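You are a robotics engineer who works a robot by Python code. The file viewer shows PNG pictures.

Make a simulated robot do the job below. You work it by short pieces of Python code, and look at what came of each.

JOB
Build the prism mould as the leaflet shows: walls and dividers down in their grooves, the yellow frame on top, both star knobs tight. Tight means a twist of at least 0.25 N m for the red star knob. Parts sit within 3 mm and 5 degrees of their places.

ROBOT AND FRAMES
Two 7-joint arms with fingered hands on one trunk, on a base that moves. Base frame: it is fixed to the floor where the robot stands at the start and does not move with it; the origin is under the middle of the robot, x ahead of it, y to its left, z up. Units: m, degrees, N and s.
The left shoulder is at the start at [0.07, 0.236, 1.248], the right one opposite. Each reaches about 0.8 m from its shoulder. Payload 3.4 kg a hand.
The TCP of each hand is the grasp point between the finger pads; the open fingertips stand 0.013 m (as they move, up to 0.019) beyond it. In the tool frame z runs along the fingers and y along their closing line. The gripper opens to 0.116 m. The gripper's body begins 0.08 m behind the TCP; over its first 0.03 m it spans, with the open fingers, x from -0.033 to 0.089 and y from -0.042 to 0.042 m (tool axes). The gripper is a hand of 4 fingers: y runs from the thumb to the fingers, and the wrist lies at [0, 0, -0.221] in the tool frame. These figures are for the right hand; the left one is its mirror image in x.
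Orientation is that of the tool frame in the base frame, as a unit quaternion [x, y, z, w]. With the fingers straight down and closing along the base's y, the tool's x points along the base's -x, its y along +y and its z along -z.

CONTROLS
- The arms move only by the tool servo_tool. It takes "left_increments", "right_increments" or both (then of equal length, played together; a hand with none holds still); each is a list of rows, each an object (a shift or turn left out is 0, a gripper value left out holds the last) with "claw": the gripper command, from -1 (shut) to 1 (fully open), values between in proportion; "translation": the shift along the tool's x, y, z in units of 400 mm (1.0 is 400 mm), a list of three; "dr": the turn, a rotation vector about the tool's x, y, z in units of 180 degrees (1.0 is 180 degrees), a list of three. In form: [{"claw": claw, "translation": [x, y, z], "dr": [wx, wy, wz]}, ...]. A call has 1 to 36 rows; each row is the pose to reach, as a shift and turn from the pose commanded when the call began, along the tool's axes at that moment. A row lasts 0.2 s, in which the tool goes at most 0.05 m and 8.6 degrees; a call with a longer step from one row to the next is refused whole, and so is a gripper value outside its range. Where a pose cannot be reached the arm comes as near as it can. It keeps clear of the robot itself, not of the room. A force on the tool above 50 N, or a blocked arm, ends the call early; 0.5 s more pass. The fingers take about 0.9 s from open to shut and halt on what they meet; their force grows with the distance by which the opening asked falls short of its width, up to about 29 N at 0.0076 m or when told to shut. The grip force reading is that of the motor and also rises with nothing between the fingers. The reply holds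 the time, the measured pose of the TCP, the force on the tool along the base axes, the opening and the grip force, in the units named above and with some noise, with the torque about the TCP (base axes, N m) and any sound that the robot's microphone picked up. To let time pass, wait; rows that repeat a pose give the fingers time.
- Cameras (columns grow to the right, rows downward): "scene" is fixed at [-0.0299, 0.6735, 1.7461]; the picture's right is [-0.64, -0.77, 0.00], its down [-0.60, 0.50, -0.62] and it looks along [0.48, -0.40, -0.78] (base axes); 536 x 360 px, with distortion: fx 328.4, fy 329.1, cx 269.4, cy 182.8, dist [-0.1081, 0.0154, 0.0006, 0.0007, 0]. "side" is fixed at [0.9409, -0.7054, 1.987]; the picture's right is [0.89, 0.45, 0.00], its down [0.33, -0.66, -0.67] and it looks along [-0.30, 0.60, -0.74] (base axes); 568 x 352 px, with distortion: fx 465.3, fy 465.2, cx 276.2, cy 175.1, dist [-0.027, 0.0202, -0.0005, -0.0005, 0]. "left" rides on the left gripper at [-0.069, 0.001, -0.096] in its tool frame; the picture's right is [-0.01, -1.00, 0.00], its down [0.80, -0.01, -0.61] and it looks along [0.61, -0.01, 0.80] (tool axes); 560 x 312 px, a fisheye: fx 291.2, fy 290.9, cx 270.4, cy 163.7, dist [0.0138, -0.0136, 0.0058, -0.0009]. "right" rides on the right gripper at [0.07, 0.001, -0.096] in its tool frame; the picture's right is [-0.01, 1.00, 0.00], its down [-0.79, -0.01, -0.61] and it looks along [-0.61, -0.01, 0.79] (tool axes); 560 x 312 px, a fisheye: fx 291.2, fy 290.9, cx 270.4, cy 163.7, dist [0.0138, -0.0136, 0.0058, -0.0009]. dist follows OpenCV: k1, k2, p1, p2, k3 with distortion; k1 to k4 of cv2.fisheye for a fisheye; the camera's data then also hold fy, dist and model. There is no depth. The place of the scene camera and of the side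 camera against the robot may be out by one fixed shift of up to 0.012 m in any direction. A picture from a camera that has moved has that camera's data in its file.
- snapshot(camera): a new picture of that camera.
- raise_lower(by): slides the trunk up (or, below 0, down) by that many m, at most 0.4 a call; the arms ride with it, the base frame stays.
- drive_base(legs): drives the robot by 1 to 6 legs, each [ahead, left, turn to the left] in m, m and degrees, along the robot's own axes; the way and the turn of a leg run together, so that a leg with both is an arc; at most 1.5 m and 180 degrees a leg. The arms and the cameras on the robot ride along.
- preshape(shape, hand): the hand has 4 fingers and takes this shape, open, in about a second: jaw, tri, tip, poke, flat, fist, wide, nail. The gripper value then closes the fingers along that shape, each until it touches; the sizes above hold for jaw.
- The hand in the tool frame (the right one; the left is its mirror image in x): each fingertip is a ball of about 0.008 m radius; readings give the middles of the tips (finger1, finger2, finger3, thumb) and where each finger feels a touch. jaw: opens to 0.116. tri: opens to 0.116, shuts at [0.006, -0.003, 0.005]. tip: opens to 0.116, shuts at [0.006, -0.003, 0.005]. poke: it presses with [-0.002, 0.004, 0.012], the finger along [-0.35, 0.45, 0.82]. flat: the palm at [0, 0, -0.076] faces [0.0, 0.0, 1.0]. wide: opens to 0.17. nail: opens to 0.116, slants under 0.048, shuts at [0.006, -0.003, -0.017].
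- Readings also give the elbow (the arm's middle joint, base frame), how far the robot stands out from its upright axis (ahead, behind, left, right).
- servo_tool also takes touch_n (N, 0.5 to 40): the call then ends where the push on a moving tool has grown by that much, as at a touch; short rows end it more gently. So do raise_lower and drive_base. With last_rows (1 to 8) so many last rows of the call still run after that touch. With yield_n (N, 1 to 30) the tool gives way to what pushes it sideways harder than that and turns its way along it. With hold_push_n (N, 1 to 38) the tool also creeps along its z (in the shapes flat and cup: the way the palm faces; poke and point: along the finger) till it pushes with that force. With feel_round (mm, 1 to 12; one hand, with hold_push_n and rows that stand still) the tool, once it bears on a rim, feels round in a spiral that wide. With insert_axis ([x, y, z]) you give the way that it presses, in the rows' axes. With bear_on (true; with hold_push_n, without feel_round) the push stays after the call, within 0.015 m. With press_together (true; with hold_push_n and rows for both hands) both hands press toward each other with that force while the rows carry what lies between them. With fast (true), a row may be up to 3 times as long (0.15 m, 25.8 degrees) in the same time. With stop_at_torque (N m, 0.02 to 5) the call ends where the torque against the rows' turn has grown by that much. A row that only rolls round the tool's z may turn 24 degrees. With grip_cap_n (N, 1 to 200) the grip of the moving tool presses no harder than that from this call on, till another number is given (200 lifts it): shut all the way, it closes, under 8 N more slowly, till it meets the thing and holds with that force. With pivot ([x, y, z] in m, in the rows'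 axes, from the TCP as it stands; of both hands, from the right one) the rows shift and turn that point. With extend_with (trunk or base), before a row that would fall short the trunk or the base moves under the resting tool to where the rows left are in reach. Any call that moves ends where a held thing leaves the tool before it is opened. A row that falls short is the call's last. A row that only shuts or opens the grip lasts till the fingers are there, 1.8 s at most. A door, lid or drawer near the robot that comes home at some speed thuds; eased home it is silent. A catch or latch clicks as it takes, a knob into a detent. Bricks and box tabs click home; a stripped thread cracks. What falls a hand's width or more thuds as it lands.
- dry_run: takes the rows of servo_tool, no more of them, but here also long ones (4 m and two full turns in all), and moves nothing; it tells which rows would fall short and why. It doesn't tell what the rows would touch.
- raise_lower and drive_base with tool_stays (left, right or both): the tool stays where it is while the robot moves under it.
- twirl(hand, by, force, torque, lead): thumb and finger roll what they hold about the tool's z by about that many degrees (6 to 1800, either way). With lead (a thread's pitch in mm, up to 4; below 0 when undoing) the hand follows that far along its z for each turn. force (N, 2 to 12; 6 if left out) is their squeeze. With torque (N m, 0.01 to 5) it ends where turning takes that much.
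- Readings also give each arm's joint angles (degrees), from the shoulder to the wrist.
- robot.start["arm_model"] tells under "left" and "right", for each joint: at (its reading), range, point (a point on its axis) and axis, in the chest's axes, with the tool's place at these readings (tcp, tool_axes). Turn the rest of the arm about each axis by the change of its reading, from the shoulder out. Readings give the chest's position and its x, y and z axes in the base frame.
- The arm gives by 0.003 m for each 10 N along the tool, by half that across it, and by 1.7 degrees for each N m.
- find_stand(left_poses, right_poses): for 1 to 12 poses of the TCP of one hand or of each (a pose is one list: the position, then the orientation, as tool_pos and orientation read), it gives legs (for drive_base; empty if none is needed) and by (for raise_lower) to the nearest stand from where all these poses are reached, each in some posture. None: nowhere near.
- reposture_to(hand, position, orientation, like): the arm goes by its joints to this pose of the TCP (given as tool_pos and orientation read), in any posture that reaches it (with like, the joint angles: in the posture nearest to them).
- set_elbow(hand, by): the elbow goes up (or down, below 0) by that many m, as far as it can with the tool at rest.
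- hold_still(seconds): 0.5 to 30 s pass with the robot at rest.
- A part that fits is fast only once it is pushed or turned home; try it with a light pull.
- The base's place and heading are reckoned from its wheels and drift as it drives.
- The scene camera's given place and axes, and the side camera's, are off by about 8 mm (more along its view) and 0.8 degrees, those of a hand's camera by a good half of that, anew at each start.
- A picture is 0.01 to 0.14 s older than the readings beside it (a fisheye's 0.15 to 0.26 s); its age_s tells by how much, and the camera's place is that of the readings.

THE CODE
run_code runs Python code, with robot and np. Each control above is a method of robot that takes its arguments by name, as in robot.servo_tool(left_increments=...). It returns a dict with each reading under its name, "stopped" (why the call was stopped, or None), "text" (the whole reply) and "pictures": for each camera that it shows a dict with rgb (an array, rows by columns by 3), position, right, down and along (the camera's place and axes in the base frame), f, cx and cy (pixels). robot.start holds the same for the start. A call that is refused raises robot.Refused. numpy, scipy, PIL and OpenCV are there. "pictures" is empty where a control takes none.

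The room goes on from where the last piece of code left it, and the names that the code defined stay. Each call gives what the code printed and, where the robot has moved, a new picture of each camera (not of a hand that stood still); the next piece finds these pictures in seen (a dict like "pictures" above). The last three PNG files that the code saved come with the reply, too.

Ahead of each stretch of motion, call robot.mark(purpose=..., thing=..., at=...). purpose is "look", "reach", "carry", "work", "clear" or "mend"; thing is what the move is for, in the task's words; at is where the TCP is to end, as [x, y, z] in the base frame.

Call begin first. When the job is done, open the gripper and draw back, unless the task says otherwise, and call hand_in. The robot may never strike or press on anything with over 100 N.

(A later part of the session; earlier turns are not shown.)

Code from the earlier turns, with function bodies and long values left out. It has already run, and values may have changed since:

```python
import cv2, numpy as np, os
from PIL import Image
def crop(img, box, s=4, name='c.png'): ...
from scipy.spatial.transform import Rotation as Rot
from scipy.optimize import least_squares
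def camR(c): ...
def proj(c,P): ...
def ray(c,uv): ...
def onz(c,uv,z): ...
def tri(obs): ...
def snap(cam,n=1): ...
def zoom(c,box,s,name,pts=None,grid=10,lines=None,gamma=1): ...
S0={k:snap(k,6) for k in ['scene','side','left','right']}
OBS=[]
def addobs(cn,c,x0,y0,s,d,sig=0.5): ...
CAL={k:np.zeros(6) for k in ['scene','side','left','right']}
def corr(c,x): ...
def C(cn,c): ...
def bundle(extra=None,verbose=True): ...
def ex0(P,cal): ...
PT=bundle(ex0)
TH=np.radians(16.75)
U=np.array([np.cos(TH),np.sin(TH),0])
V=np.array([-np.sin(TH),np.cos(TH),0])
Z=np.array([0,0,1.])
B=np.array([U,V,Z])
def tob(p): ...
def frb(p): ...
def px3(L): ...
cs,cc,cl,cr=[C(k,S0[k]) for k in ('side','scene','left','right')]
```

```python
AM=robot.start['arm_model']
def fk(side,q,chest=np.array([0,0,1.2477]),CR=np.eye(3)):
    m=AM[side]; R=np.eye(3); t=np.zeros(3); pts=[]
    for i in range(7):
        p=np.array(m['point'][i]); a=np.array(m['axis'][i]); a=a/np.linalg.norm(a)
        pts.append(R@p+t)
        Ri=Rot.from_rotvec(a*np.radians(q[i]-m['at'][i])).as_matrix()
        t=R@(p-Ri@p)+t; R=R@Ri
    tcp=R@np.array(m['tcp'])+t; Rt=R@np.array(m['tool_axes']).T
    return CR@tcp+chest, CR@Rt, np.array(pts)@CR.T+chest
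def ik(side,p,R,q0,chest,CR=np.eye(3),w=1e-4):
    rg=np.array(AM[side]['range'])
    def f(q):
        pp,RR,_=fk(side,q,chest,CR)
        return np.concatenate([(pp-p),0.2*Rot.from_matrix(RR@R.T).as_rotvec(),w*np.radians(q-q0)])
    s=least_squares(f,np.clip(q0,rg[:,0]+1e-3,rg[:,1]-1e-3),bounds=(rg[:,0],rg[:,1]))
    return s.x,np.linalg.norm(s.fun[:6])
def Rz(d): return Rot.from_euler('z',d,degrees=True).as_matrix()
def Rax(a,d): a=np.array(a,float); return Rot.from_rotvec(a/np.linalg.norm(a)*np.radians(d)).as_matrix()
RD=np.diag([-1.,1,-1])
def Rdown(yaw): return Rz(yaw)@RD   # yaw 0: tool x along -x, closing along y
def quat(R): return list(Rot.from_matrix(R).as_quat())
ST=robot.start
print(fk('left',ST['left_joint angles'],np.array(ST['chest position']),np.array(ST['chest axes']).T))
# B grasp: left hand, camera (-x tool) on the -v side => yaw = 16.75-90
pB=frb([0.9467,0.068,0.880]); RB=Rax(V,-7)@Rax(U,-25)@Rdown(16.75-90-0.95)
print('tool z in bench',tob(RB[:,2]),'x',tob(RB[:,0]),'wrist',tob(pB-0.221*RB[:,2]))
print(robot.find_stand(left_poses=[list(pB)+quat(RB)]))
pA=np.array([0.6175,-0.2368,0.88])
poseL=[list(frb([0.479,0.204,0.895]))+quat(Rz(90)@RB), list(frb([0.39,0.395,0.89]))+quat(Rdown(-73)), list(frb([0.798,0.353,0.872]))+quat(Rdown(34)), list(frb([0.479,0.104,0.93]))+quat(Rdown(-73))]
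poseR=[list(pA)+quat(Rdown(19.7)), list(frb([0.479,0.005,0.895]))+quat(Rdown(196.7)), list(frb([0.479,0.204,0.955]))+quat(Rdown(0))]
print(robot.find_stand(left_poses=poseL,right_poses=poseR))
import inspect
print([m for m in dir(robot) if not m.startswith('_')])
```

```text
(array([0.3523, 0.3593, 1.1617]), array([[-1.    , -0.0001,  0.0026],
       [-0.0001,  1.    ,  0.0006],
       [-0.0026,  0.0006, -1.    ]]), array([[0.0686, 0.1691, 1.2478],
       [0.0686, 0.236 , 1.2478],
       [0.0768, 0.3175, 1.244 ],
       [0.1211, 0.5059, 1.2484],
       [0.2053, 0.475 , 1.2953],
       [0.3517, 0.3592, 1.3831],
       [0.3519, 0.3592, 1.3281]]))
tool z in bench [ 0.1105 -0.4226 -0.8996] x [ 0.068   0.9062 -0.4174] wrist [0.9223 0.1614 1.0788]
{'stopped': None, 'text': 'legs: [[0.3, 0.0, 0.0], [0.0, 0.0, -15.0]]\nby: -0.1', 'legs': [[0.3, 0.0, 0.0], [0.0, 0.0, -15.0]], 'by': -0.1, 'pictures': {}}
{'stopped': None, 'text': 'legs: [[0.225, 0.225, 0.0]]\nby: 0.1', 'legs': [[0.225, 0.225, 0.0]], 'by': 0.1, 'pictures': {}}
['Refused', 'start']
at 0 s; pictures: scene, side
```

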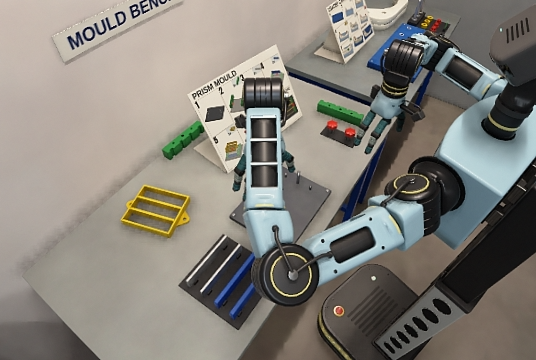

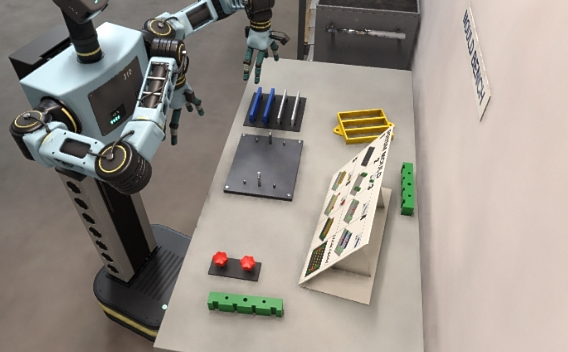

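```python
def test(side,p,R,x,y,h,dz,q0=None,label=''):
    ch=np.array([x,y,1.2477+dz]); CR=Rz(h)
    if q0 is None: q0=np.array(ST[side+'_joint angles'])
    q,e=ik(side,p,R,np.array(q0,float),ch,CR)
    _,_,pts=fk(side,q,ch,CR)
    print(f'{label:10s} err {e:.4f} q',np.round(q),'elbow(b)',tob(pts[3]).round(2),'wrist(b)',tob(pts[5]).round(2),'wrist(chest)',((pts[5]-ch)@CR).round(2))
    return q
for st in [(0.31,0.10,0,-0.05),(0.30,0.10,0,-0.08),(0.28,0.15,0,-0.08),(0.30,0.15,0,-0.05),(0.27,0.2,0,-0.05)]:
    print(st,'bench',tob([st[0],st[1],0]).round(3))
    test('left',pB,RB,*st,label='B')
    test('left',pB+[0,0,0.08],RB,*st,label='B up')
    test('right',pA,Rdown(19.7),*st,label='A')
for st in [(0.06,0.10,0,0.05),(0.1,0.1,0,0.05),(0.10,0.12,10,0.05),(0.05,0.05,0,0.05)]:
    print(st,'bench',tob([st[0],st[1],0]).round(3))
    test('left',frb([0.479,0.204,0.895]),Rz(90)@RB,*st,label='B place')
    test('left',frb([0.39,0.395,0.89]),Rdown(-73),*st,label='b1 -73')
    test('left',frb([0.39,0.395,0.89]),Rdown(107),*st,label='b1 107')
    test('left',frb([0.404,0.104,0.90]),Rdown(-73),*st,label='b1 pl -73')
    test('left',frb([0.404,0.104,0.90]),Rdown(107),*st,label='b1 pl 107')
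    test('left',frb([0.798,0.353,0.872]),Rdown(34),*st,label='frame')
    test('right',pA,Rdown(19.7),*st,label='A')
    test('right',pA,Rdown(199.7),*st,label='A200')
    test('right',frb([0.479,0.005,0.895]),Rdown(196.7),*st,label='A pl197')
    test('right',frb([0.479,0.005,0.895]),Rdown(16.7),*st,label='A pl17')
    test('right',frb([0.479,0.204,0.955]),Rdown(0),*st,label='knobL')
```

```text
9.] elbow(b) [ 0.23 -0.45  1.17] wrist(b) [ 0.52 -0.4   1.1 ] wrist(chest) [ 0.34 -0.39 -0.07]
(0.3, 0.15, 0, -0.05) bench [0.331 0.057 0.   ]
B          err 0.0000 q [  55.   41.  -58.   78. -103.   69. -139.] elbow(b) [0.69 0.36 1.08] wrist(b) [0.92 0.16 1.08] wrist(chest) [ 0.54  0.27 -0.12]
B up       err 0.0000 q [  62.   43.  -55.   82. -100.   78. -135.] elbow(b) [0.7  0.37 1.11] wrist(b) [0.92 0.16 1.16] wrist(chest) [ 0.54  0.27 -0.04]
A          err 0.0000 q [ 70.  98. -91. 128.  79. -72. -78.] elbow(b) [ 0.24 -0.45  1.2 ] wrist(b) [ 0.52 -0.4   1.1 ] wrist(chest) [ 0.32 -0.39 -0.1 ]
(0.27, 0.2, 0, -0.05) bench [0.316 0.114 0.   ]
B          err 0.0000 q [  61.   30.  -62.   67. -105.   68. -138.] elbow(b) [0.7  0.37 1.09] wrist(b) [0.92 0.16 1.08] wrist(chest) [ 0.57  0.22 -0.12]
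B up       err 0.0000 q [  67.   32.  -59.   72. -103.   77. -134.] elbow(b) [0.71 0.37 1.12] wrist(b) [0.92 0.16 1.16] wrist(chest) [ 0.57  0.22 -0.04]
A          err 0.0000 q [ 72.  96. -91. 116.  83. -72. -89.] elbow(b) [ 0.23 -0.4   1.2 ] wrist(b) [ 0.52 -0.4   1.1 ] wrist(chest) [ 0.35 -0.44 -0.1 ]
(0.06, 0.1, 0, 0.05) bench [0.086 0.078 0.   ]
B place    err 0.0000 q [  26.   60.  -73.  133. -164.   88.   -2.] elbow(b) [0.36 0.48 1.16] wrist(b) [0.39 0.18 1.09] wrist(chest) [ 0.26  0.18 -0.2 ]
b1 -73     err 0.0000 q [  28.  107.  -84.  135. -123.   42. -120.] elbow(b) [0.27 0.55 1.35] wrist(b) [0.39 0.4  1.11] wrist(chest) [ 0.2   0.39 -0.19]
b1 107     err 0.0000 q [  48.  108. -101.  135. -123.   46.   56.] elbow(b) [0.25 0.55 1.33] wrist(b) [0.39 0.39 1.11] wrist(chest) [ 0.2   0.39 -0.19]
b1 pl -73  err 0.0000 q [  44.   45.  -82.  126. -130.   88.  -84.] elbow(b) [0.41 0.41 1.15] wrist(b) [0.4  0.1  1.12] wrist(chest) [ 0.3   0.12 -0.18]
b1 pl 107  err 0.0000 q [  16.   37.  -54.  126. -145.  102.   81.] elbow(b) [0.34 0.4  1.08] wrist(b) [0.4  0.1  1.12] wrist(chest) [ 0.3   0.12 -0.18]
frame      err 0.0273 q [  64.   27.  -51.   11. -121.   67.  -74.] elbow(b) [0.47 0.31 1.2 ] wrist(b) [0.76 0.35 1.1 ] wrist(chest) [ 0.57  0.45 -0.2 ]
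A          err 0.0000 q [ 67.  40. -87.  56.  82. -70. -93.] elbow(b) [ 0.24 -0.38  1.21] wrist(b) [ 0.52 -0.4   1.1 ] wrist(chest) [ 0.56 -0.34 -0.2 ]
A200       err 0.0000 q [ 63.  40. -80.  56.  77. -72.  87.] elbow(b) [ 0.24 -0.37  1.2 ] wrist(b) [ 0.52 -0.4   1.1 ] wrist(chest) [ 0.56 -0.34 -0.2 ]
A pl197    err 0.0000 q [ 52.   7. -79.  83.  52. -90. 146.] elbow(b) [ 0.29 -0.23  1.13] wrist(b) [0.48 0.01 1.12] wrist(chest) [ 0.4   0.04 -0.18]
A pl17     err 0.0000 q [  71.    6. -101.   83.   72.  -75.  -26.] elbow(b) [ 0.33 -0.25  1.2 ] wrist(b) [0.48 0.   1.12] wrist(chest) [ 0.4   0.04 -0.18]
knobL      err 0.0256 q [ 65. -23. -90.  62.  65. -83.  -4.] elbow(b) [ 0.33 -0.1   1.2 ] wrist(b) [0.46 0.17 1.18] wrist(chest) [ 0.33  0.2  -0.12]
(0.1, 0.1, 0, 0.05) bench [0.125 0.067 0.   ]
B place    err 0.0000 q [  50.   63. -104.  139. -164.   87.   13.] elbow(b) [0.43 0.46 1.2 ] wrist(b) [0.39 0.18 1.09] wrist(chest) [ 0.22  0.18 -0.2 ]
b1 -73     err 0.0000 q [  25.  112.  -89.  138. -132.   36. -115.] elbow(b) [0.3  0.53 1.37] wrist(b) [0.39 0.4  1.11] wrist(chest) [ 0.16  0.39 -0.19]
b1 107     err 0.0000 q [  61.  116. -119.  138. -129.   47.   52.] elbow(b) [0.24 0.54 1.33] wrist(b) [0.39 0.39 1.11] wrist(chest) [ 0.16  0.39 -0.19]
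b1 pl -73  err 0.0000 q [  41.   47.  -85.  133. -135.   89.  -79.] elbow(b) [0.44 0.41 1.15] wrist(b) [0.4  0.1  1.12] wrist(chest) [ 0.26  0.12 -0.18]
b1 pl 107  err 0.0000 q [  10.   39.  -55.  133. -149.  103.   84.] elbow(b) [0.35 0.4  1.08] wrist(b) [0.4  0.1  1.12] wrist(chest) [ 0.26  0.12 -0.18]
frame      err 0.0033 q [  64.   29.  -59.   11. -112.   71.  -76.] elbow(b) [0.51 0.31 1.2 ] wrist(b) [0.79 0.35 1.09] wrist(chest) [ 0.56  0.47 -0.2 ]
A          err 0.0000 q [ 66.  49. -89.  72.  80. -69. -85.] elbow(b) [ 0.24 -0.41  1.22] wrist(b) [ 0.52 -0.4   1.1 ] wrist(chest) [ 0.52 -0.34 -0.2 ]
A200       err 0.0000 q [ 60.  49. -79.  72.  75. -72.  94.] elbow(b) [ 0.23 -0.41  1.2 ] wrist(b) [ 0.52 -0.4   1.1 ] wrist(chest) [ 0.52 -0.34 -0.2 ]
A pl197    err 0.0000 q [ 46.   8. -78.  92.  47. -94. 151.] elbow(b) [ 0.31 -0.25  1.11] wrist(b) [0.48 0.01 1.12] wrist(chest) [ 0.36  0.04 -0.18]
A pl17     err 0.0000 q [  70.    8. -103.   92.   70.  -76.  -18.] elbow(b) [ 0.36 -0.26  1.2 ] wrist(b) [0.48 0.   1.12] wrist(chest) [ 0.36  0.04 -0.18]
knobL      err 0.0227 q [ 62. -23. -90.  69.  62. -86.   1.] elbow(b) [ 0.36 -0.11  1.19] wrist(b) [0.47 0.17 1.18] wrist(chest) [ 0.3   0.2  -0.12]
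(0.1, 0.12, 10, 0.05) bench [0.13  0.086 0.   ]
B place    err 0.0000 q [  40.   49.  -90.  131. -164.   92.    0.] elbow(b) [0.38 0.48 1.14] wrist(b) [0.39 0.18 1.09] wrist(chest) [ 0.24  0.12 -0.2 ]
b1 -73     err 0.0000 q [  26.   98.  -77.  138. -128.   52. -119.] elbow(b) [0.26 0.58 1.31] wrist(b) [0.39 0.4  1.11] wrist(chest) [ 0.22  0.34 -0.19]
b1 107     err 0.0000 q [  35.   98.  -86.  138. -128.   53.   60.] elbow(b) [0.25 0.58 1.31] wrist(b) [0.39 0.39 1.11] wrist(chest) [ 0.22  0.34 -0.19]
b1 pl -73  err 0.0000 q [  48.   32.  -89.  123. -132.   91.  -82.] elbow(b) [0.42 0.41 1.13] wrist(b) [0.4  0.1  1.12] wrist(chest) [ 0.27  0.05 -0.18]
b1 pl 107  err 0.0000 q [  18.   25.  -63.  123. -151.  107.   78.] elbow(b) [0.33 0.39 1.06] wrist(b) [0.4  0.1  1.12] wrist(chest) [ 0.27  0.05 -0.18]
frame      err 0.0213 q [  66.   15.  -57.   11. -121.   68.  -72.] elbow(b) [0.48 0.33 1.2 ] wrist(b) [0.77 0.35 1.1 ] wrist(chest) [ 0.6   0.34 -0.2 ]
A          err 0.0000 q [ 62.  69. -90.  82.  83. -64. -85.] elbow(b) [ 0.25 -0.41  1.24] wrist(b) [ 0.52 -0.4   1.1 ] wrist(chest) [ 0.45 -0.44 -0.2 ]
A200       err 0.0000 q [ 59.  69. -85.  82.  82. -65.  95.] elbow(b) [ 0.25 -0.41  1.23] wrist(b) [ 0.52 -0.4   1.1 ] wrist(chest) [ 0.45 -0.44 -0.2 ]
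A pl197    err 0.0000 q [ 39.  23. -71. 106.  45. -97. 155.] elbow(b) [ 0.33 -0.26  1.1 ] wrist(b) [0.48 0.01 1.12] wrist(chest) [ 0.36 -0.04 -0.18]
A pl17     err 0.0000 q [  70.   25. -102.  106.   66.  -76.  -11.] elbow(b) [ 0.4  -0.28  1.2 ] wrist(b) [0.48 0.   1.12] wrist(chest) [ 0.36 -0.04 -0.18]
knobL      err 0.0000 q [ 74. -14. -98.  75.  76. -83.  12.] elbow(b) [ 0.43 -0.09  1.22] wrist(b) [0.48 0.2  1.18] wrist(chest) [ 0.33  0.16 -0.12]
(0.05, 0.05, 0, 0.05) bench [0.062 0.033 0.   ]
B place    err 0.0000 q [  24.   70.  -69.  133. -160.   78.   -5.] elbow(b) [0.32 0.46 1.2 ] wrist(b) [0.39 0.18 1.09] wrist(chest) [ 0.27  0.23 -0.2 ]
b1 -73     err 0.0000 q [  32.  109.  -86.  126. -111.   39. -135.] elbow(b) [0.24 0.5  1.35] wrist(b) [0.39 0.4  1.11] wrist(chest) [ 0.21  0.44 -0.19]
b1 107     err 0.0000 q [  48.  110.  -99.  126. -112.   43.   42.] elbow(b) [0.22 0.51 1.34] wrist(b) [0.39 0.39 1.11] wrist(chest) [ 0.21  0.44 -0.19]
b1 pl -73  err 0.0000 q [  41.   55.  -77.  128. -128.   84.  -92.] elbow(b) [0.37 0.4  1.17] wrist(b) [0.4  0.1  1.12] wrist(chest) [ 0.31  0.17 -0.18]
b1 pl 107  err 0.0000 q [  16.   47.  -50.  128. -138.   96.   77.] elbow(b) [0.32 0.4  1.11] wrist(b) [0.4  0.1  1.12] wrist(chest) [ 0.31  0.17 -0.18]
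frame      err 0.0478 q [  64.   31.  -52.   11. -119.   63.  -78.] elbow(b) [0.45 0.29 1.21] wrist(b) [0.73 0.34 1.1 ] wrist(chest) [ 0.55  0.49 -0.2 ]
A          err 0.0000 q [ 68.  34. -88.  54.  81. -71. -88.] elbow(b) [ 0.24 -0.4   1.21] wrist(b) [ 0.52 -0.4   1.1 ] wrist(chest) [ 0.57 -0.29 -0.2 ]
A200       err 0.0000 q [ 64.  34. -81.  54.  75. -73.  92.] elbow(b) [ 0.23 -0.4   1.19] wrist(b) [ 0.52 -0.4   1.1 ] wrist(chest) [ 0.57 -0.29 -0.2 ]
A pl197    err 0.0000 q [ 57.  -4. -84.  69.  56. -86. 146.] elbow(b) [ 0.29 -0.23  1.15] wrist(b) [0.48 0.01 1.12] wrist(chest) [ 0.41  0.09 -0.18]
A pl17     err 0.0000 q [  70.   -5. -101.   69.   74.  -75.  -29.] elbow(b) [ 0.31 -0.24  1.2 ] wrist(b) [0.48 0.   1.12] wrist(chest) [ 0.41  0.09 -0.18]
knobL      err 0.0602 q [ 65. -23. -90.  62.  64. -76.  -4.] elbow(b) [ 0.31 -0.15  1.2 ] wrist(b) [0.44 0.12 1.17] wrist(chest) [ 0.34  0.2  -0.12]
at 0 s; pictures: none, as the robot has not moved
```

```python
for nm,obs in dict(col_bot_fl=[(cl,px3((1016,310))),(cs,px3((470,738)))],col_bot_fr=[(cl,px3((1168,316))),(cs,px3((386,848)))],
   col_top_fl=[(cl,px3((1173,712))),(cc,px3((1308,858)))],col_top_bl=[(cl,px3((1135,800))),(cc,px3((1405,938)))],col_bot_fl2=[(cl,px3((1016,310))),(cc,px3((1125,1025)))]).items():
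    print(nm,tri(obs))
def pr(cam,P): return (proj(cam,P)+.5)*3-.5
zoom(S0['scene'],(400,90,536,360),4,'a.png',grid=20,gamma=0.6)
# chest lower-left rear corner ray
for z in (1.0,1.05,1.1): print(z,onz(cc,px3([(1365,747),(1305,700)]),z))
for st in [(0.28,0.12,0,-0.05),(0.26,0.15,0,-0.08),(0.26,0.15,-8,-0.05),(0.25,0.17,-10,-0.05),(0.24,0.2,-10,-0.05)]:
    print(st,'bench',tob([st[0],st[1],0]).round(3))
    test('left',pB,RB,*st,label='B')
    test('left',pB+[0,0,0.08],RB,*st,label='B up')
```

```text
col_bot_fl (array([-0.0569,  0.1017,  0.2481]), [array([0.1, 0.8]), array([0.6, 0.3])])
col_bot_fr (array([-0.0484, -0.1055,  0.2584]), [array([0. , 0.3]), array([0.2, 0.1])])
col_top_fl (array([-0.0609,  0.1013,  0.8855]), [array([0.3, 0.1]), array([-0.2,  0.2])])
col_top_bl (array([-0.1617,  0.1048,  0.8965]), [array([0.4, 0.2]), array([-0.3,  0.3])])
col_bot_fl2 (array([-0.0589,  0.0991,  0.237 ]), [array([0.1, 0. ]), array([-0.1,  0.1])])
1.0 [[-0.0324  0.0519  1.    ]
 [ 0.0293  0.053   1.    ]]
1.05 [[-0.0318  0.0931  1.05  ]
 [ 0.0258  0.094   1.05  ]]
1.1 [[-0.0311  0.1342  1.1   ]
 [ 0.0223  0.1351  1.1   ]]
(0.28, 0.12, 0, -0.05) bench [0.303 0.034 0.   ]
B          err 0.0000 q [  57.   40.  -57.   69. -101.   70. -147.] elbow(b) [0.67 0.33 1.09] wrist(b) [0.92 0.16 1.08] wrist(chest) [ 0.56  0.3  -0.12]
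B up       err 0.0000 q [  63.   42.  -54.   74.  -99.   79. -142.] elbow(b) [0.68 0.34 1.12] wrist(b) [0.92 0.16 1.16] wrist(chest) [ 0.56  0.3  -0.04]
(0.26, 0.15, 0, -0.08) bench [0.292 0.069 0.   ]
B          err 0.0000 q [  63.   34.  -58.   65. -101.   73. -144.] elbow(b) [0.67 0.34 1.07] wrist(b) [0.92 0.16 1.08] wrist(chest) [ 0.58  0.27 -0.09]
B up       err 0.0000 q [  70.   35.  -56.   68. -100.   81. -140.] elbow(b) [0.68 0.34 1.1 ] wrist(b) [0.92 0.16 1.16] wrist(chest) [ 0.58  0.27 -0.01]
(0.26, 0.15, -8, -0.05) bench [0.292 0.069 0.   ]
B          err 0.0000 q [  53.   48.  -54.   74. -100.   68. -142.] elbow(b) [0.68 0.35 1.09] wrist(b) [0.92 0.16 1.08] wrist(chest) [ 0.53  0.35 -0.12]
B up       err 0.0000 q [  60.   50.  -51.   79.  -99.   77. -137.] elbow(b) [0.69 0.36 1.12] wrist(b) [0.92 0.16 1.16] wrist(chest) [ 0.53  0.35 -0.04]
(0.25, 0.17, -10, -0.05) bench [0.288 0.091 0.   ]
B          err 0.0000 q [  53.   48.  -54.   74. -101.   67. -140.] elbow(b) [0.69 0.36 1.09] wrist(b) [0.92 0.16 1.08] wrist(chest) [ 0.53  0.35 -0.12]
B up       err 0.0000 q [  60.   50.  -52.   79.  -99.   77. -135.] elbow(b) [0.7  0.36 1.12] wrist(b) [0.92 0.16 1.16] wrist(chest) [ 0.53  0.35 -0.04]
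(0.24, 0.2, -10, -0.05) bench [0.287 0.122 0.   ]
B          err 0.0000 q [  56.   43.  -57.   71. -103.   67. -138.] elbow(b) [0.7  0.37 1.09] wrist(b) [0.92 0.16 1.08] wrist(chest) [ 0.55  0.32 -0.12]
B up       err 0.0000 q [  63.   45.  -54.   76. -101.   77. -134.] elbow(b) [0.71 0.37 1.12] wrist(b) [0.92 0.16 1.16] wrist(chest) [ 0.55  0.32 -0.04]
at 0 s; pictures: a.png
```

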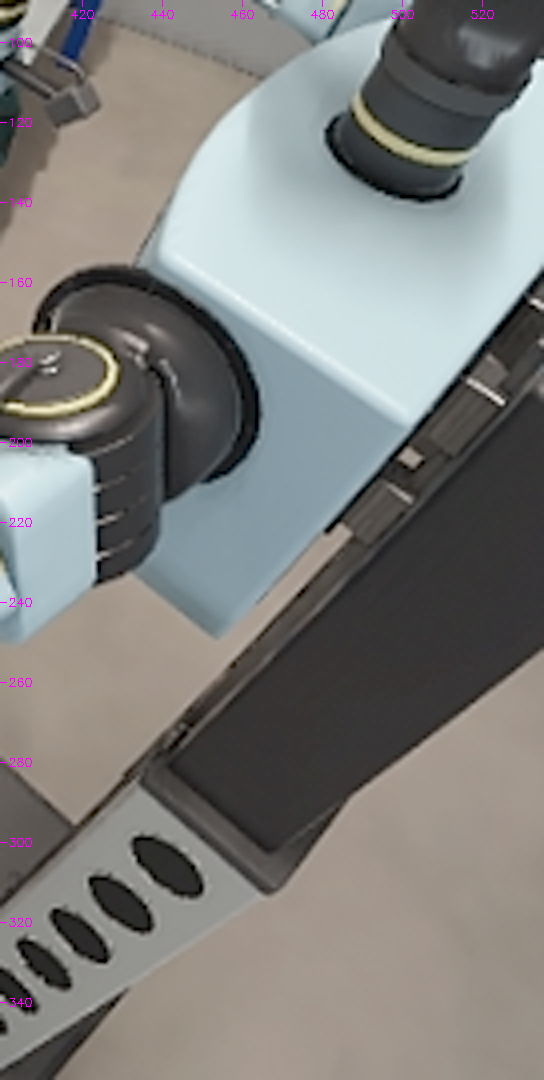

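```python
from scipy.interpolate import PchipInterpolator, CubicSpline
from scipy.spatial.transform import RotationSpline, Slerp
LAST=dict(robot.start)
def upd(r,show=True):
    for k,v in r.items():
        if k!='pictures': LAST[k]=v
    if show: print(r['text'])
    return r
def pose(side,r=None):
    r=r or LAST
    return np.array(r[side+'_tool_pos'],float),Rot.from_quat(r[side+'_orientation']).as_matrix()
def claw(w): return float(np.clip(2*w/0.116-1,-1,1))
def path(p0,R0,wps,v=0.04,w=7.0,n=None,ease=True,w0=None):
    """wps: list of (p,R,width or None); returns list of (p,R,width)"""
    Ps=[p0]+[np.array(x[0],float) for x in wps]; Rs=[R0]+[x[1] for x in wps]
    Ws=[w0]
    for x in wps: Ws.append(x[2] if len(x)>2 and x[2] is not None else Ws[-1])
    c=[0]
    for i in range(1,len(Ps)):
        vv=wps[i-1][3] if len(wps[i-1])>3 else v
        c.append(c[-1]+max(np.linalg.norm(Ps[i]-Ps[i-1])/vv,np.degrees(Rot.from_matrix(Rs[i]@Rs[i-1].T).magnitude())/w,0.2))
    c=np.array(c); fp=PchipInterpolator(c,np.array(Ps)) if len(c)>2 else (lambda s:Ps[0]+np.outer(s/c[-1],Ps[1]-Ps[0]))
    sl=Slerp(c,Rot.from_matrix(np.array(Rs)))
    N=n or int(np.ceil(c[-1]+(2 if ease else 0)))
    while True:
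        t=np.arange(1,N+1)/N
        if ease and N>3:
            tt=(np.arange(N)+.5); sp=np.minimum(1,np.minimum(tt/2.0,(N-tt)/2.5)); t=np.cumsum(sp)/sp.sum()
        s=np.minimum(t*c[-1],c[-1]); P=fp(s); Rr=sl(s)
        dp=np.linalg.norm(np.diff(np.vstack([p0,P]),axis=0),axis=1).max()
        Rall=Rot.concatenate([Rot.from_matrix([R0]),Rr]); da=np.degrees((Rall[1:]*Rall[:-1].inv()).magnitude()).max()
        if (dp<0.049 and da<8.4) or n: break
        N+=1
    W=[None]*N if Ws[0] is None else np.interp(s,c,Ws)
    return [(P[i],Rr[i].as_matrix(),W[i]) for i in range(N)]
def torows(p0,R0,tr):
    rows=[]
    for p,R,wd in tr:
        d={'translation':[float(a) for a in R0.T@(p-p0)/0.4],'dr':[float(a) for a in Rot.from_matrix(R0.T@R).as_rotvec()/np.pi]}
        if wd is not None: d['claw']=claw(wd)
        rows.append(d)
    return rows
WID={'left':0.116,'right':0.116}
def plan(side,wps,**k):
    p0,R0=pose(side); usew=any(len(x)>2 and x[2] is not None for x in wps)
    tr=path(p0,R0,wps,w0=WID[side] if usew else None,**k)
    return torows(p0,R0,tr),tr
def brief(r,sides=('left','right')):
    print('t',r.get('time_s'),'stopped:',r['stopped'])
    for s in sides:
        p,R=pose(s,r)
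        print(s,'p',p,'b',tob(p),'F',r[s+'_force'],'T',r[s+'_torque'],'w',r[s+'_grip_width'],'gf',r[s+'_gripper_force'],'q',r[s+'_joint angles'],'elb',tob(r[s+'_elbow']).round(3))
    known=('time_s','left_','right_','trunk travel','robot x','stands out','chest')
    for l in r['text'].split('\n'):
        if not l.startswith(known) or 'touch' in l: print('  |',l)
def go(left=None,right=None,hold=0,pk={},**kw):
    a={}
    if left is not None and right is not None:
        n=max(len(plan('left',left,**pk)[0]),len(plan('right',right,**pk)[0])); pk=dict(pk,n=n)
    for s,wps in (('left',left),('right',right)):
        if wps is None: continue
        rows,tr=plan(s,wps,**pk); rows+= [rows[-1]]*hold; a[s+'_increments']=rows
    r=robot.servo_tool(**a,**kw); upd(r,False)
    for s,wps in (('left',left),('right',right)):
        if wps is not None and 'claw' in a[s+'_increments'][-1]: WID[s]=(a[s+'_increments'][-1]['claw']+1)*0.058
    brief(r,[s for s,x in (('left',left),('right',right)) if x is not None]); return r
def dry(side,wps,**k):
    rows,tr=plan(side,wps,**k); r=robot.dry_run(**{side+'_increments':rows}); print(len(rows),'rows:',r['text']); return r
robot.mark(purpose='reach',thing='green end wall behind the leaflet',at=[float(a) for a in pB])
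r=upd(robot.drive_base(legs=[[0.26,0.16,0]]))
```

```text
time_s: 2.5
left_tool_pos: [0.618, 0.5189, 1.1589]
left_orientation: [0.003, 1.0, -0.002, -0.002]
left_force: [0.5, 0.2, -0.1]
left_torque: [-0.01, -0.04, 0.01]
left_grip_width: 0.1159
left_gripper_force: 0.0
left_shape: jaw
left_fingertips: [[-0.0189, 0.0661, 0.0049], [0.0185, 0.0657, 0.0044], [0.0195, -0.0661, 0.0056], [-0.0187, -0.0657, 0.0059]]
left_joint angles: [64.6, 83.6, -37.0, 120.4, -77.5, 115.2, -51.7]
left_elbow: [0.3843, 0.6634, 1.2487]
right_tool_pos: [0.5424, 0.1927, 1.153]
right_orientation: [0.004, 1.0, -0.001, -0.002]
right_force: [-0.1, 0.6, 0.0]
right_torque: [0.01, 0.02, -0.01]
right_grip_width: 0.1159
right_gripper_force: 0.0
right_shape: jaw
right_fingertips: [[0.0187, 0.0663, 0.0052], [-0.0195, 0.066, 0.0054], [-0.0188, -0.0663, 0.0045], [0.0197, -0.066, 0.0052]]
right_joint angles: [93.1, 7.7, -68.5, 113.3, 102.1, -108.8, 18.2]
right_elbow: [0.599, -0.0906, 1.2717]
trunk travel left (down, up): [-0.754, 0.186]
robot x, y, heading: [0.2579, 0.1602, -0.4]
stands out: [0.453, 0.263, 0.576, 0.312]
chest position: [0.2624, 0.1621, 1.2475]
chest axes: [[1.0, -0.0077, -0.0032], [0.0077, 1.0, -0.0022], [0.0032, 0.0022, 1.0]]
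at 3 s; pictures: scene, right, left, side
```

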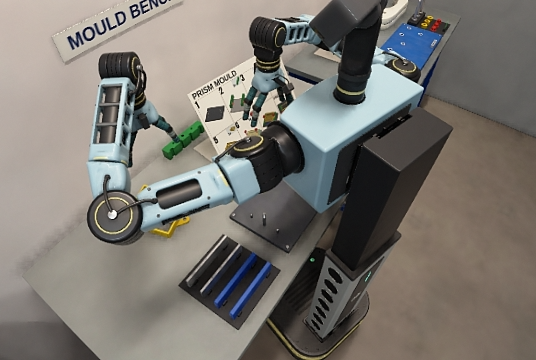

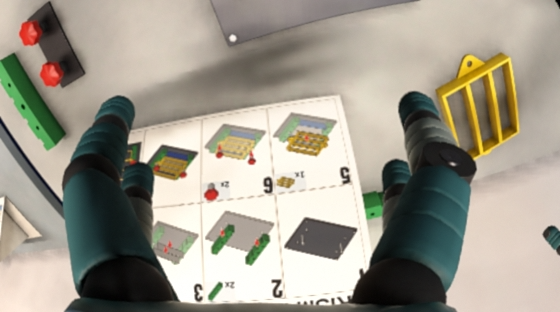

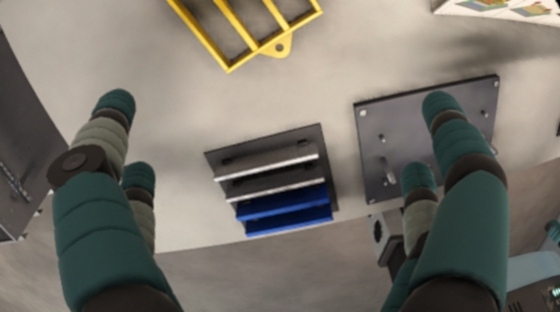

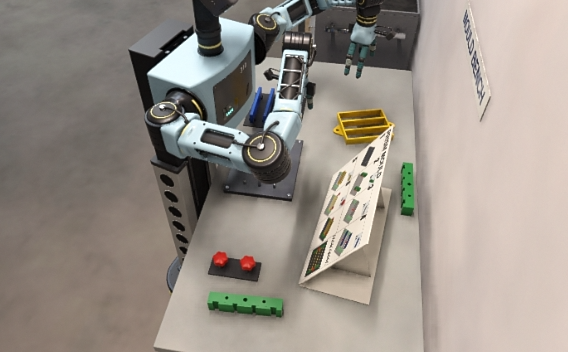

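```python
S1={k:snap(k,6) for k in ['left','right']}
im=zoom(S1['right'],(120,85,390,312),5,None,grid=0); Image.fromarray(im[::-1,::-1]).save('a.png')
allp=np.array(list(PT.values()))
zoom(S1['right'],(0,0,560,240),3,'b.png',pts=proj(C('right',S1['right']),allp),grid=20)
zoom(S1['left'],(160,0,520,250),4,'c.png',pts=proj(C('left',S1['left']),allp),grid=20)
```

```text
at 3 s; pictures: a.png, b.png, c.png
```

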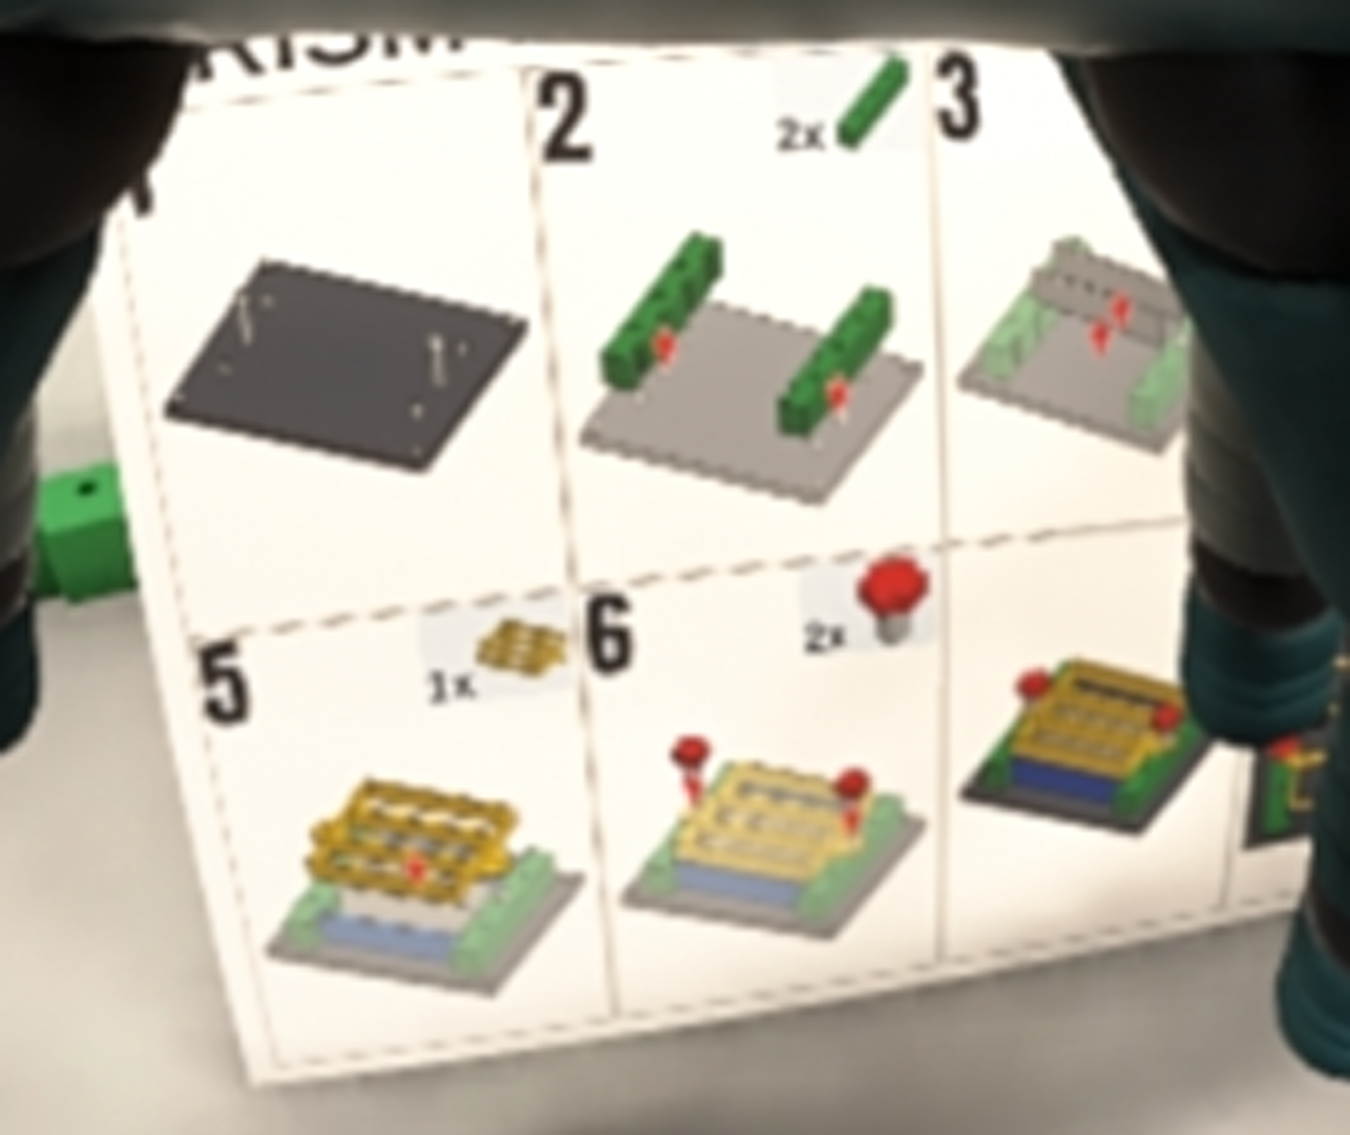

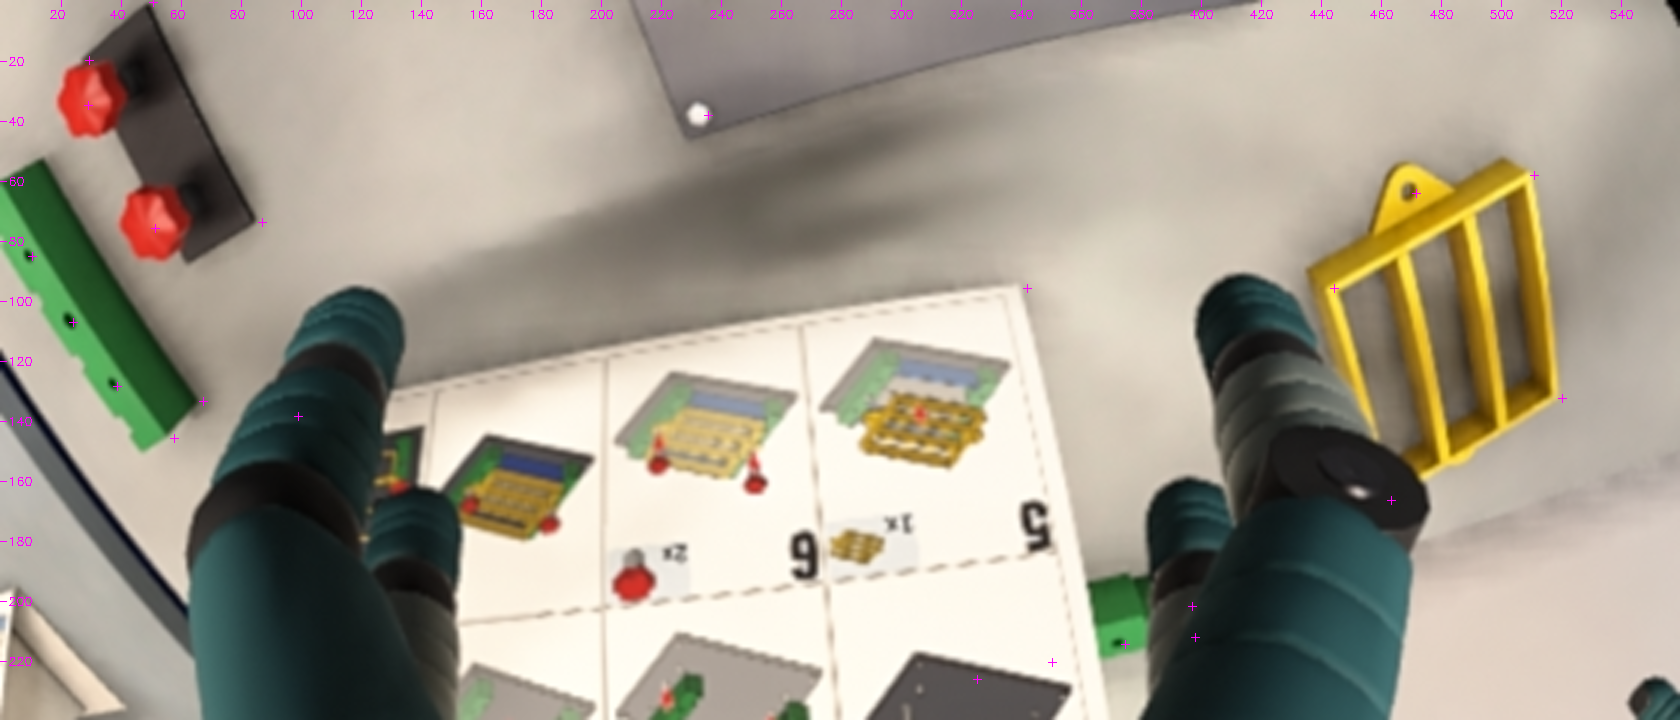

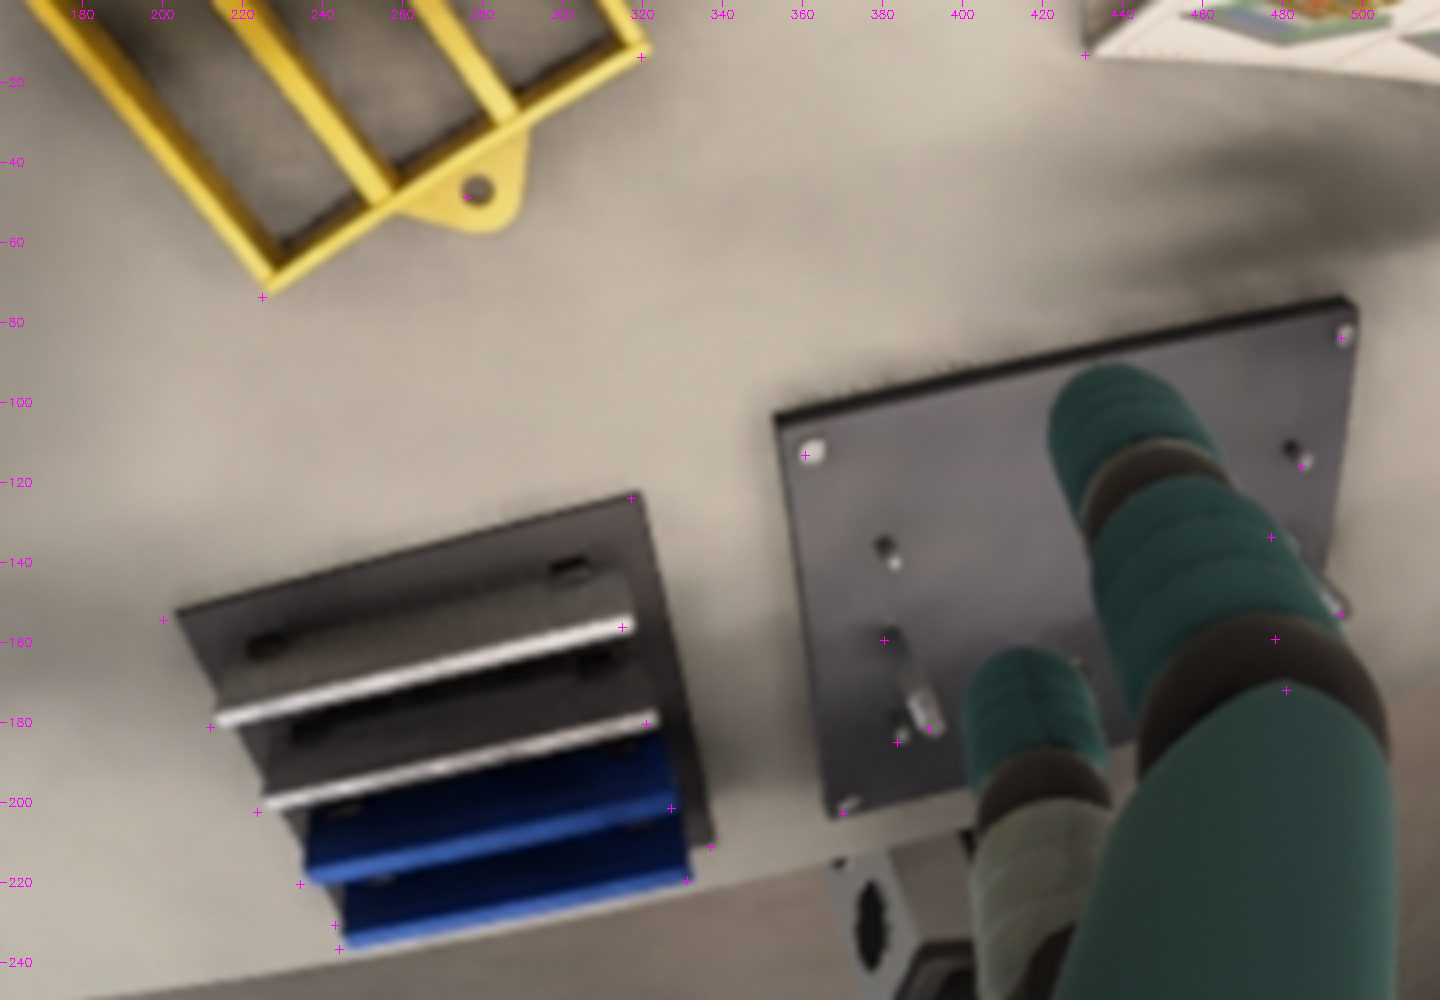

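```python
DR={0:np.zeros(3),1:np.zeros(3)}; STAND=1; PIV=np.array([0.43,0.24,0])
def o2w(p,k=None,d=None):
    d=DR[STAND if k is None else k] if d is None else d
    return (np.array(p)-PIV)@Rz(np.degrees(d[2])).T+PIV+np.array([d[0],d[1],0])
def w2o(p,k=None):
    d=DR[STAND if k is None else k]
    return (np.array(p)-PIV-np.array([d[0],d[1],0]))@Rz(np.degrees(d[2]))+PIV
def Rw2o(R,k=None): return Rz(-np.degrees(DR[STAND if k is None else k][2]))@R
def Ro2w(R,k=None): return Rz(np.degrees(DR[STAND if k is None else k][2]))@R
def drift(c,d):
    c2=dict(c); c2['position']=o2w(c['position'],d=d); Rd=Rz(np.degrees(d[2]))
    for a in('right','down','along'): c2[a]=Rd@np.array(c[a])
    return c2
def C(cn,c):
    c2=corr(c,CAL[cn]+c.get('sh',0))
    return drift(c2,DR[c.get('stand',0)]) if cn in('left','right') else c2
def snap(cam,n=4):
    ims=[];ps=[];Rs=[]
    for i in range(n):
        r=robot.snapshot(camera=cam); c=r['pictures'][cam]; ims.append(c['rgb'].astype(float)); ps.append(c['position']); Rs.append(camR(c))
    c=dict(c); c['rgb']=np.clip(np.mean(ims,0)+.5,0,255).astype(np.uint8); c['position']=np.mean(ps,0)
    c['right'],c['down'],c['along']=np.mean(Rs,0); c['stand']=STAND; c['name']=cam
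    if cam in('left','right'): c['tool']=pose(cam)
    return c
for k in S1: S1[k]['stand']=1
from scipy.sparse import lil_matrix
def bundle(extra=None,verbose=True,show=None):
    from collections import Counter
    cnt=Counter(o[2] for o in OBS); names=[n for n in cnt if cnt[n]>=2]
    idx={n:i for i,n in enumerate(names)}
    P=np.array([PT[n] if n in PT else tri([(C(o[0],o[1]),o[3]) for o in OBS if o[2]==n])[0] for n in names])
    groups={}
    for o in OBS:
        if o[2] in idx: groups.setdefault(id(o[1]),[]).append(o)
    G=[(g[0][0],g[0][1],np.array([idx[o[2]] for o in g]),np.array([o[3] for o in g]),np.array([o[4] for o in g])) for g in groups.values()]
    cams=list(CAL); hg=[i for i,g in enumerate(G) if g[0] in('left','right')]; ks=[k for k in DR if k]
    n1=24+6*len(hg); n2=n1+3*len(ks)
    def unpack(x):
        d={0:np.zeros(3)}; d.update({k:x[n1+3*i:n1+3*i+3] for i,k in enumerate(ks)})
        return {k:x[6*i:6*i+6] for i,k in enumerate(cams)},x[24:n1].reshape(-1,6),d,x[n2:].reshape(-1,3)
    def res(x):
        cal,sh,d,Pp=unpack(x); r=[]
        for i,(cn,c,ii,uv,sg) in enumerate(G):
            c2=corr(c,cal[cn]+(sh[hg.index(i)] if i in hg else 0))
            if i in hg: c2=drift(c2,d[c.get('stand',0)])
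            r.append(((proj(c2,Pp[ii])-uv)/sg[:,None]).ravel())
        for k in cams:
            sp,sr=(0.009,0.6) if k in('scene','side') else (0.003,0.35)
            r.append(cal[k][:3]/sp); r.append(cal[k][3:]/np.radians(sr))
        r.append((sh[:,:3]/0.0004).ravel()); r.append((sh[:,3:]/np.radians(0.1)).ravel())
        for k in ks: r.append(d[k]/np.array([0.01,0.01,0.02]))
        if extra: r.append(np.array(extra({n:Pp[i] for n,i in idx.items()},cal)))
        return np.concatenate(r)
    x0=np.concatenate([CAL[k] for k in cams]+[np.zeros(6*len(hg))]+[DR[k] for k in ks]+[P.ravel()])
    s=least_squares(res,x0,loss='soft_l1',f_scale=2,x_scale=0.01,max_nfev=15)
    cal,sh,d,Pp=unpack(s.x)
    for k in cams: CAL[k]=cal[k].copy()
    for k in ks: DR[k]=d[k].copy()
    for j,i in enumerate(hg): G[i][1]['sh']=sh[j].copy()
    PT.update({n:Pp[i] for n,i in idx.items()})
    if verbose:
        for k in cams: print(k,CAL[k][:3]*1000,np.degrees(CAL[k][3:]))
        for k in ks: print('drift',k,DR[k][:2]*1000,np.degrees(DR[k][2]))
        for n in names:
            e=[(o[0][:2],round(float(np.linalg.norm(proj(C(o[0],o[1]),PT[n])[0]-o[3])),1)) for o in OBS if o[2]==n]
            if (show and n.startswith(show)) or max(a[1] for a in e)>1.2: print(n,tob(PT[n]),e)
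addobs('right',S1['right'],0,0,3,dict(sc_fr=(698,114),gA_n=(29,255),gA_m=(69,320),gA_f=(113,384),ear_n=(1408,191),gB_l=(1119,643),fr_nl=(1530,173),fr_fl=(1559,396),kn_n=(82,101),kn_f=(148,226),tr_fl=(256,220)),0.6)
addobs('left',S1['left'],160,0,4,dict(ear_n=(478,190),fr_nl=(270,295),fr_nr=(653,50),sc_fl=(812,451),sc_fr=(1345,333),pin_fr=(1306,461),pin_fl=(895,562),pin_nl=(902,736),studL=(933,726),rk_fr=(641,491),rk_fl=(174,610),s2r=(633,624),s2l=(217,721),s1r=(657,717),s1l=(264,805)),0.5)
bundle(ex0,show=('gB','gA','stud','pin','ear'))
# clearance check of the hand to the leaflet and the wall
LQ=np.array([PT[n] for n in('lf_tl','lf_tr','lf_br','lf_bl')])
a,b=np.meshgrid(np.linspace(0,1,60),np.linspace(0,1,45)); a=a.ravel()[:,None]; b=b.ravel()[:,None]
LP=(LQ[0]*(1-a)+LQ[1]*a)*(1-b)+(LQ[3]*(1-a)+LQ[2]*a)*b
def handsph(side,w):
    sx=-1 if side=='left' else 1
    S=[((x,y*(w/2+0.008),0.005),0.01) for x in(-.019,.019) for y in(-1,1)]+[((x,y*max(0.036,w/2+0.008),-0.04),0.014) for x in(-.019,.019) for y in(-1,1)]
    S+=[((0,0,-0.1),0.05),((0,0,-0.16),0.045),((0,0,-0.221),0.055),((sx*0.072,0,-0.098),0.028)]
    return S
def clear(side,tr):
    out=[]
    for p,R,w in tr:
        S=handsph(side,w or WID[side]); cen=o2w(np.array([p+R@np.array(s[0]) for s in S])); rad=np.array([s[1] for s in S])
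        out.append(((np.linalg.norm(cen[:,None]-LP[None],axis=2).min(1)-rad).min(),(1.01-cen@U-rad).min()))
    return np.array(out).round(3)
```

```text
scene [ 7.4868 -7.5553 15.5904] [ 0.0566 -0.4437 -0.5713]
side [ 1.314   9.3895 -4.1299] [0.4939 0.0088 0.2285]
left [-2.6827 -0.8981  5.0462] [-0.4725 -0.2566  0.2872]
right [-0.129   3.5572 -3.8587] [-0.2448  0.0688  0.0968]
drift 1 [-0.1112  3.7377] 0.12283795395027924
studR [0.4784 0.006  0.9305] [('si', 0.5), ('ri', 0.2), ('sc', 0.3)]
studRb [0.4787 0.0056 0.8707] [('si', 0.2), ('ri', 0.1)]
studL [0.4779 0.2042 0.9304] [('si', 0.4), ('ri', 0.3), ('le', 0.4)]
studLb [0.4789 0.2047 0.8728] [('si', 0.4), ('ri', 0.2)]
pin_nr [0.4301 0.0057 0.8868] [('si', 0.2), ('ri', 0.3), ('sc', 0.1), ('le', 0.4)]
pin_fr [0.5266 0.0059 0.8864] [('si', 0.1), ('ri', 0.3), ('sc', 0.3), ('le', 0.2)]
pin_nl [0.4301 0.2051 0.8862] [('si', 0.3), ('ri', 0.5), ('le', 0.3), ('le', 0.2)]
pin_fl [0.5272 0.2044 0.8872] [('si', 0.1), ('le', 0.0)]
ear_n [0.7025 0.3239 0.8623] [('ri', 0.3), ('sc', 0.4), ('si', 0.3), ('ri', 0.3), ('le', 0.1)]
gA_n [ 0.4744 -0.4063  0.8961] [('si', 0.1), ('sc', 0.2), ('ri', 0.3)]
gA_m [ 0.5224 -0.4041  0.8962] [('si', 0.1), ('sc', 0.0), ('ri', 0.1)]
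gA_f [ 0.5708 -0.4012  0.8962] [('si', 0.2), ('sc', 0.1), ('ri', 0.1)]
gA_tfl [ 0.6168 -0.3855  0.895 ] [('si', 0.1), ('sc', 0.5), ('ri', 0.2)]
gA_bfl [ 0.6143 -0.3827  0.8599] [('sc', 0.2), ('ri', 0.1)]
gB_l [0.9465 0.1176 0.8962] [('si', 0.1), ('sc', 0.2), ('ri', 0.1)]
gB_m [0.9456 0.0691 0.8962] [('si', 0.1), ('sc', 0.1)]
gB_r [0.945  0.0206 0.8962] [('si', 0.0), ('sc', 0.0)]
gB_tfl [0.9593 0.1649 0.8946] [('si', 0.1), ('sc', 0.1)]
gB_tnl [0.927  0.1626 0.8965] [('si', 0.2), ('sc', 0.2)]
at 3 s; pictures: none, as the robot has not moved
```

```python
gBdir=PT['gB_l']-PT['gB_r']; yawB=np.degrees(np.arctan2(gBdir[1],gBdir[0])); print(yawB)
eB=gBdir/np.linalg.norm(gBdir); eB[2]=0
RBw=Rax(eB,-6)@Rax(np.cross(eB,Z),-20)@Rdown(yawB-180)
pBw=PT['gB_m'].copy(); pBw[2]=0.884
RB=Rw2o(RBw); pB=w2o(pBw)
print(tob(RB[:,0]),tob(RB[:,1]),tob(RB[:,2]))
p0,R0=pose('left')
pre=pB-0.075*RB[:,2]
Rmid=Slerp([0,1],Rot.from_matrix([R0,RB]))(0.7).as_matrix()
wps=[(w2o(frb([0.89,0.205,1.06])),Rmid,0.07),(pre,RB,0.056)]
rows,tr=plan('left',wps); print(clear('left',tr).T)
dry('left',wps); 
print(clear('left',[(pB,RB,0.056)]))
dry('left',wps+[(pB,RB,0.056)]);
```

```text
105.89665523770638
[ 0.0518  0.9389 -0.3401] [ 0.9944 -0.0169  0.1045] [ 0.0924 -0.3436 -0.9345]
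[[0.201 0.191 0.177 0.161 0.144 0.126 0.11  0.097 0.082 0.062 0.045 0.044 0.053 0.058]
 [0.166 0.153 0.138 0.125 0.113 0.103 0.088 0.073 0.06  0.048 0.039 0.031 0.026 0.024]]
14 rows: every row is in reach
left fingertips at the last pose, as now bent (base frame): [[0.938, 0.354, 0.965], [0.93, 0.388, 0.952], [0.803, 0.353, 0.938], [0.812, 0.318, 0.951]]
[[0.049 0.017]]
16 rows: every row is in reach
left fingertips at the last pose, as now bent (base frame): [[0.952, 0.331, 0.895], [0.944, 0.366, 0.882], [0.818, 0.33, 0.868], [0.826, 0.296, 0.88]]
at 3 s; pictures: scene, side
```

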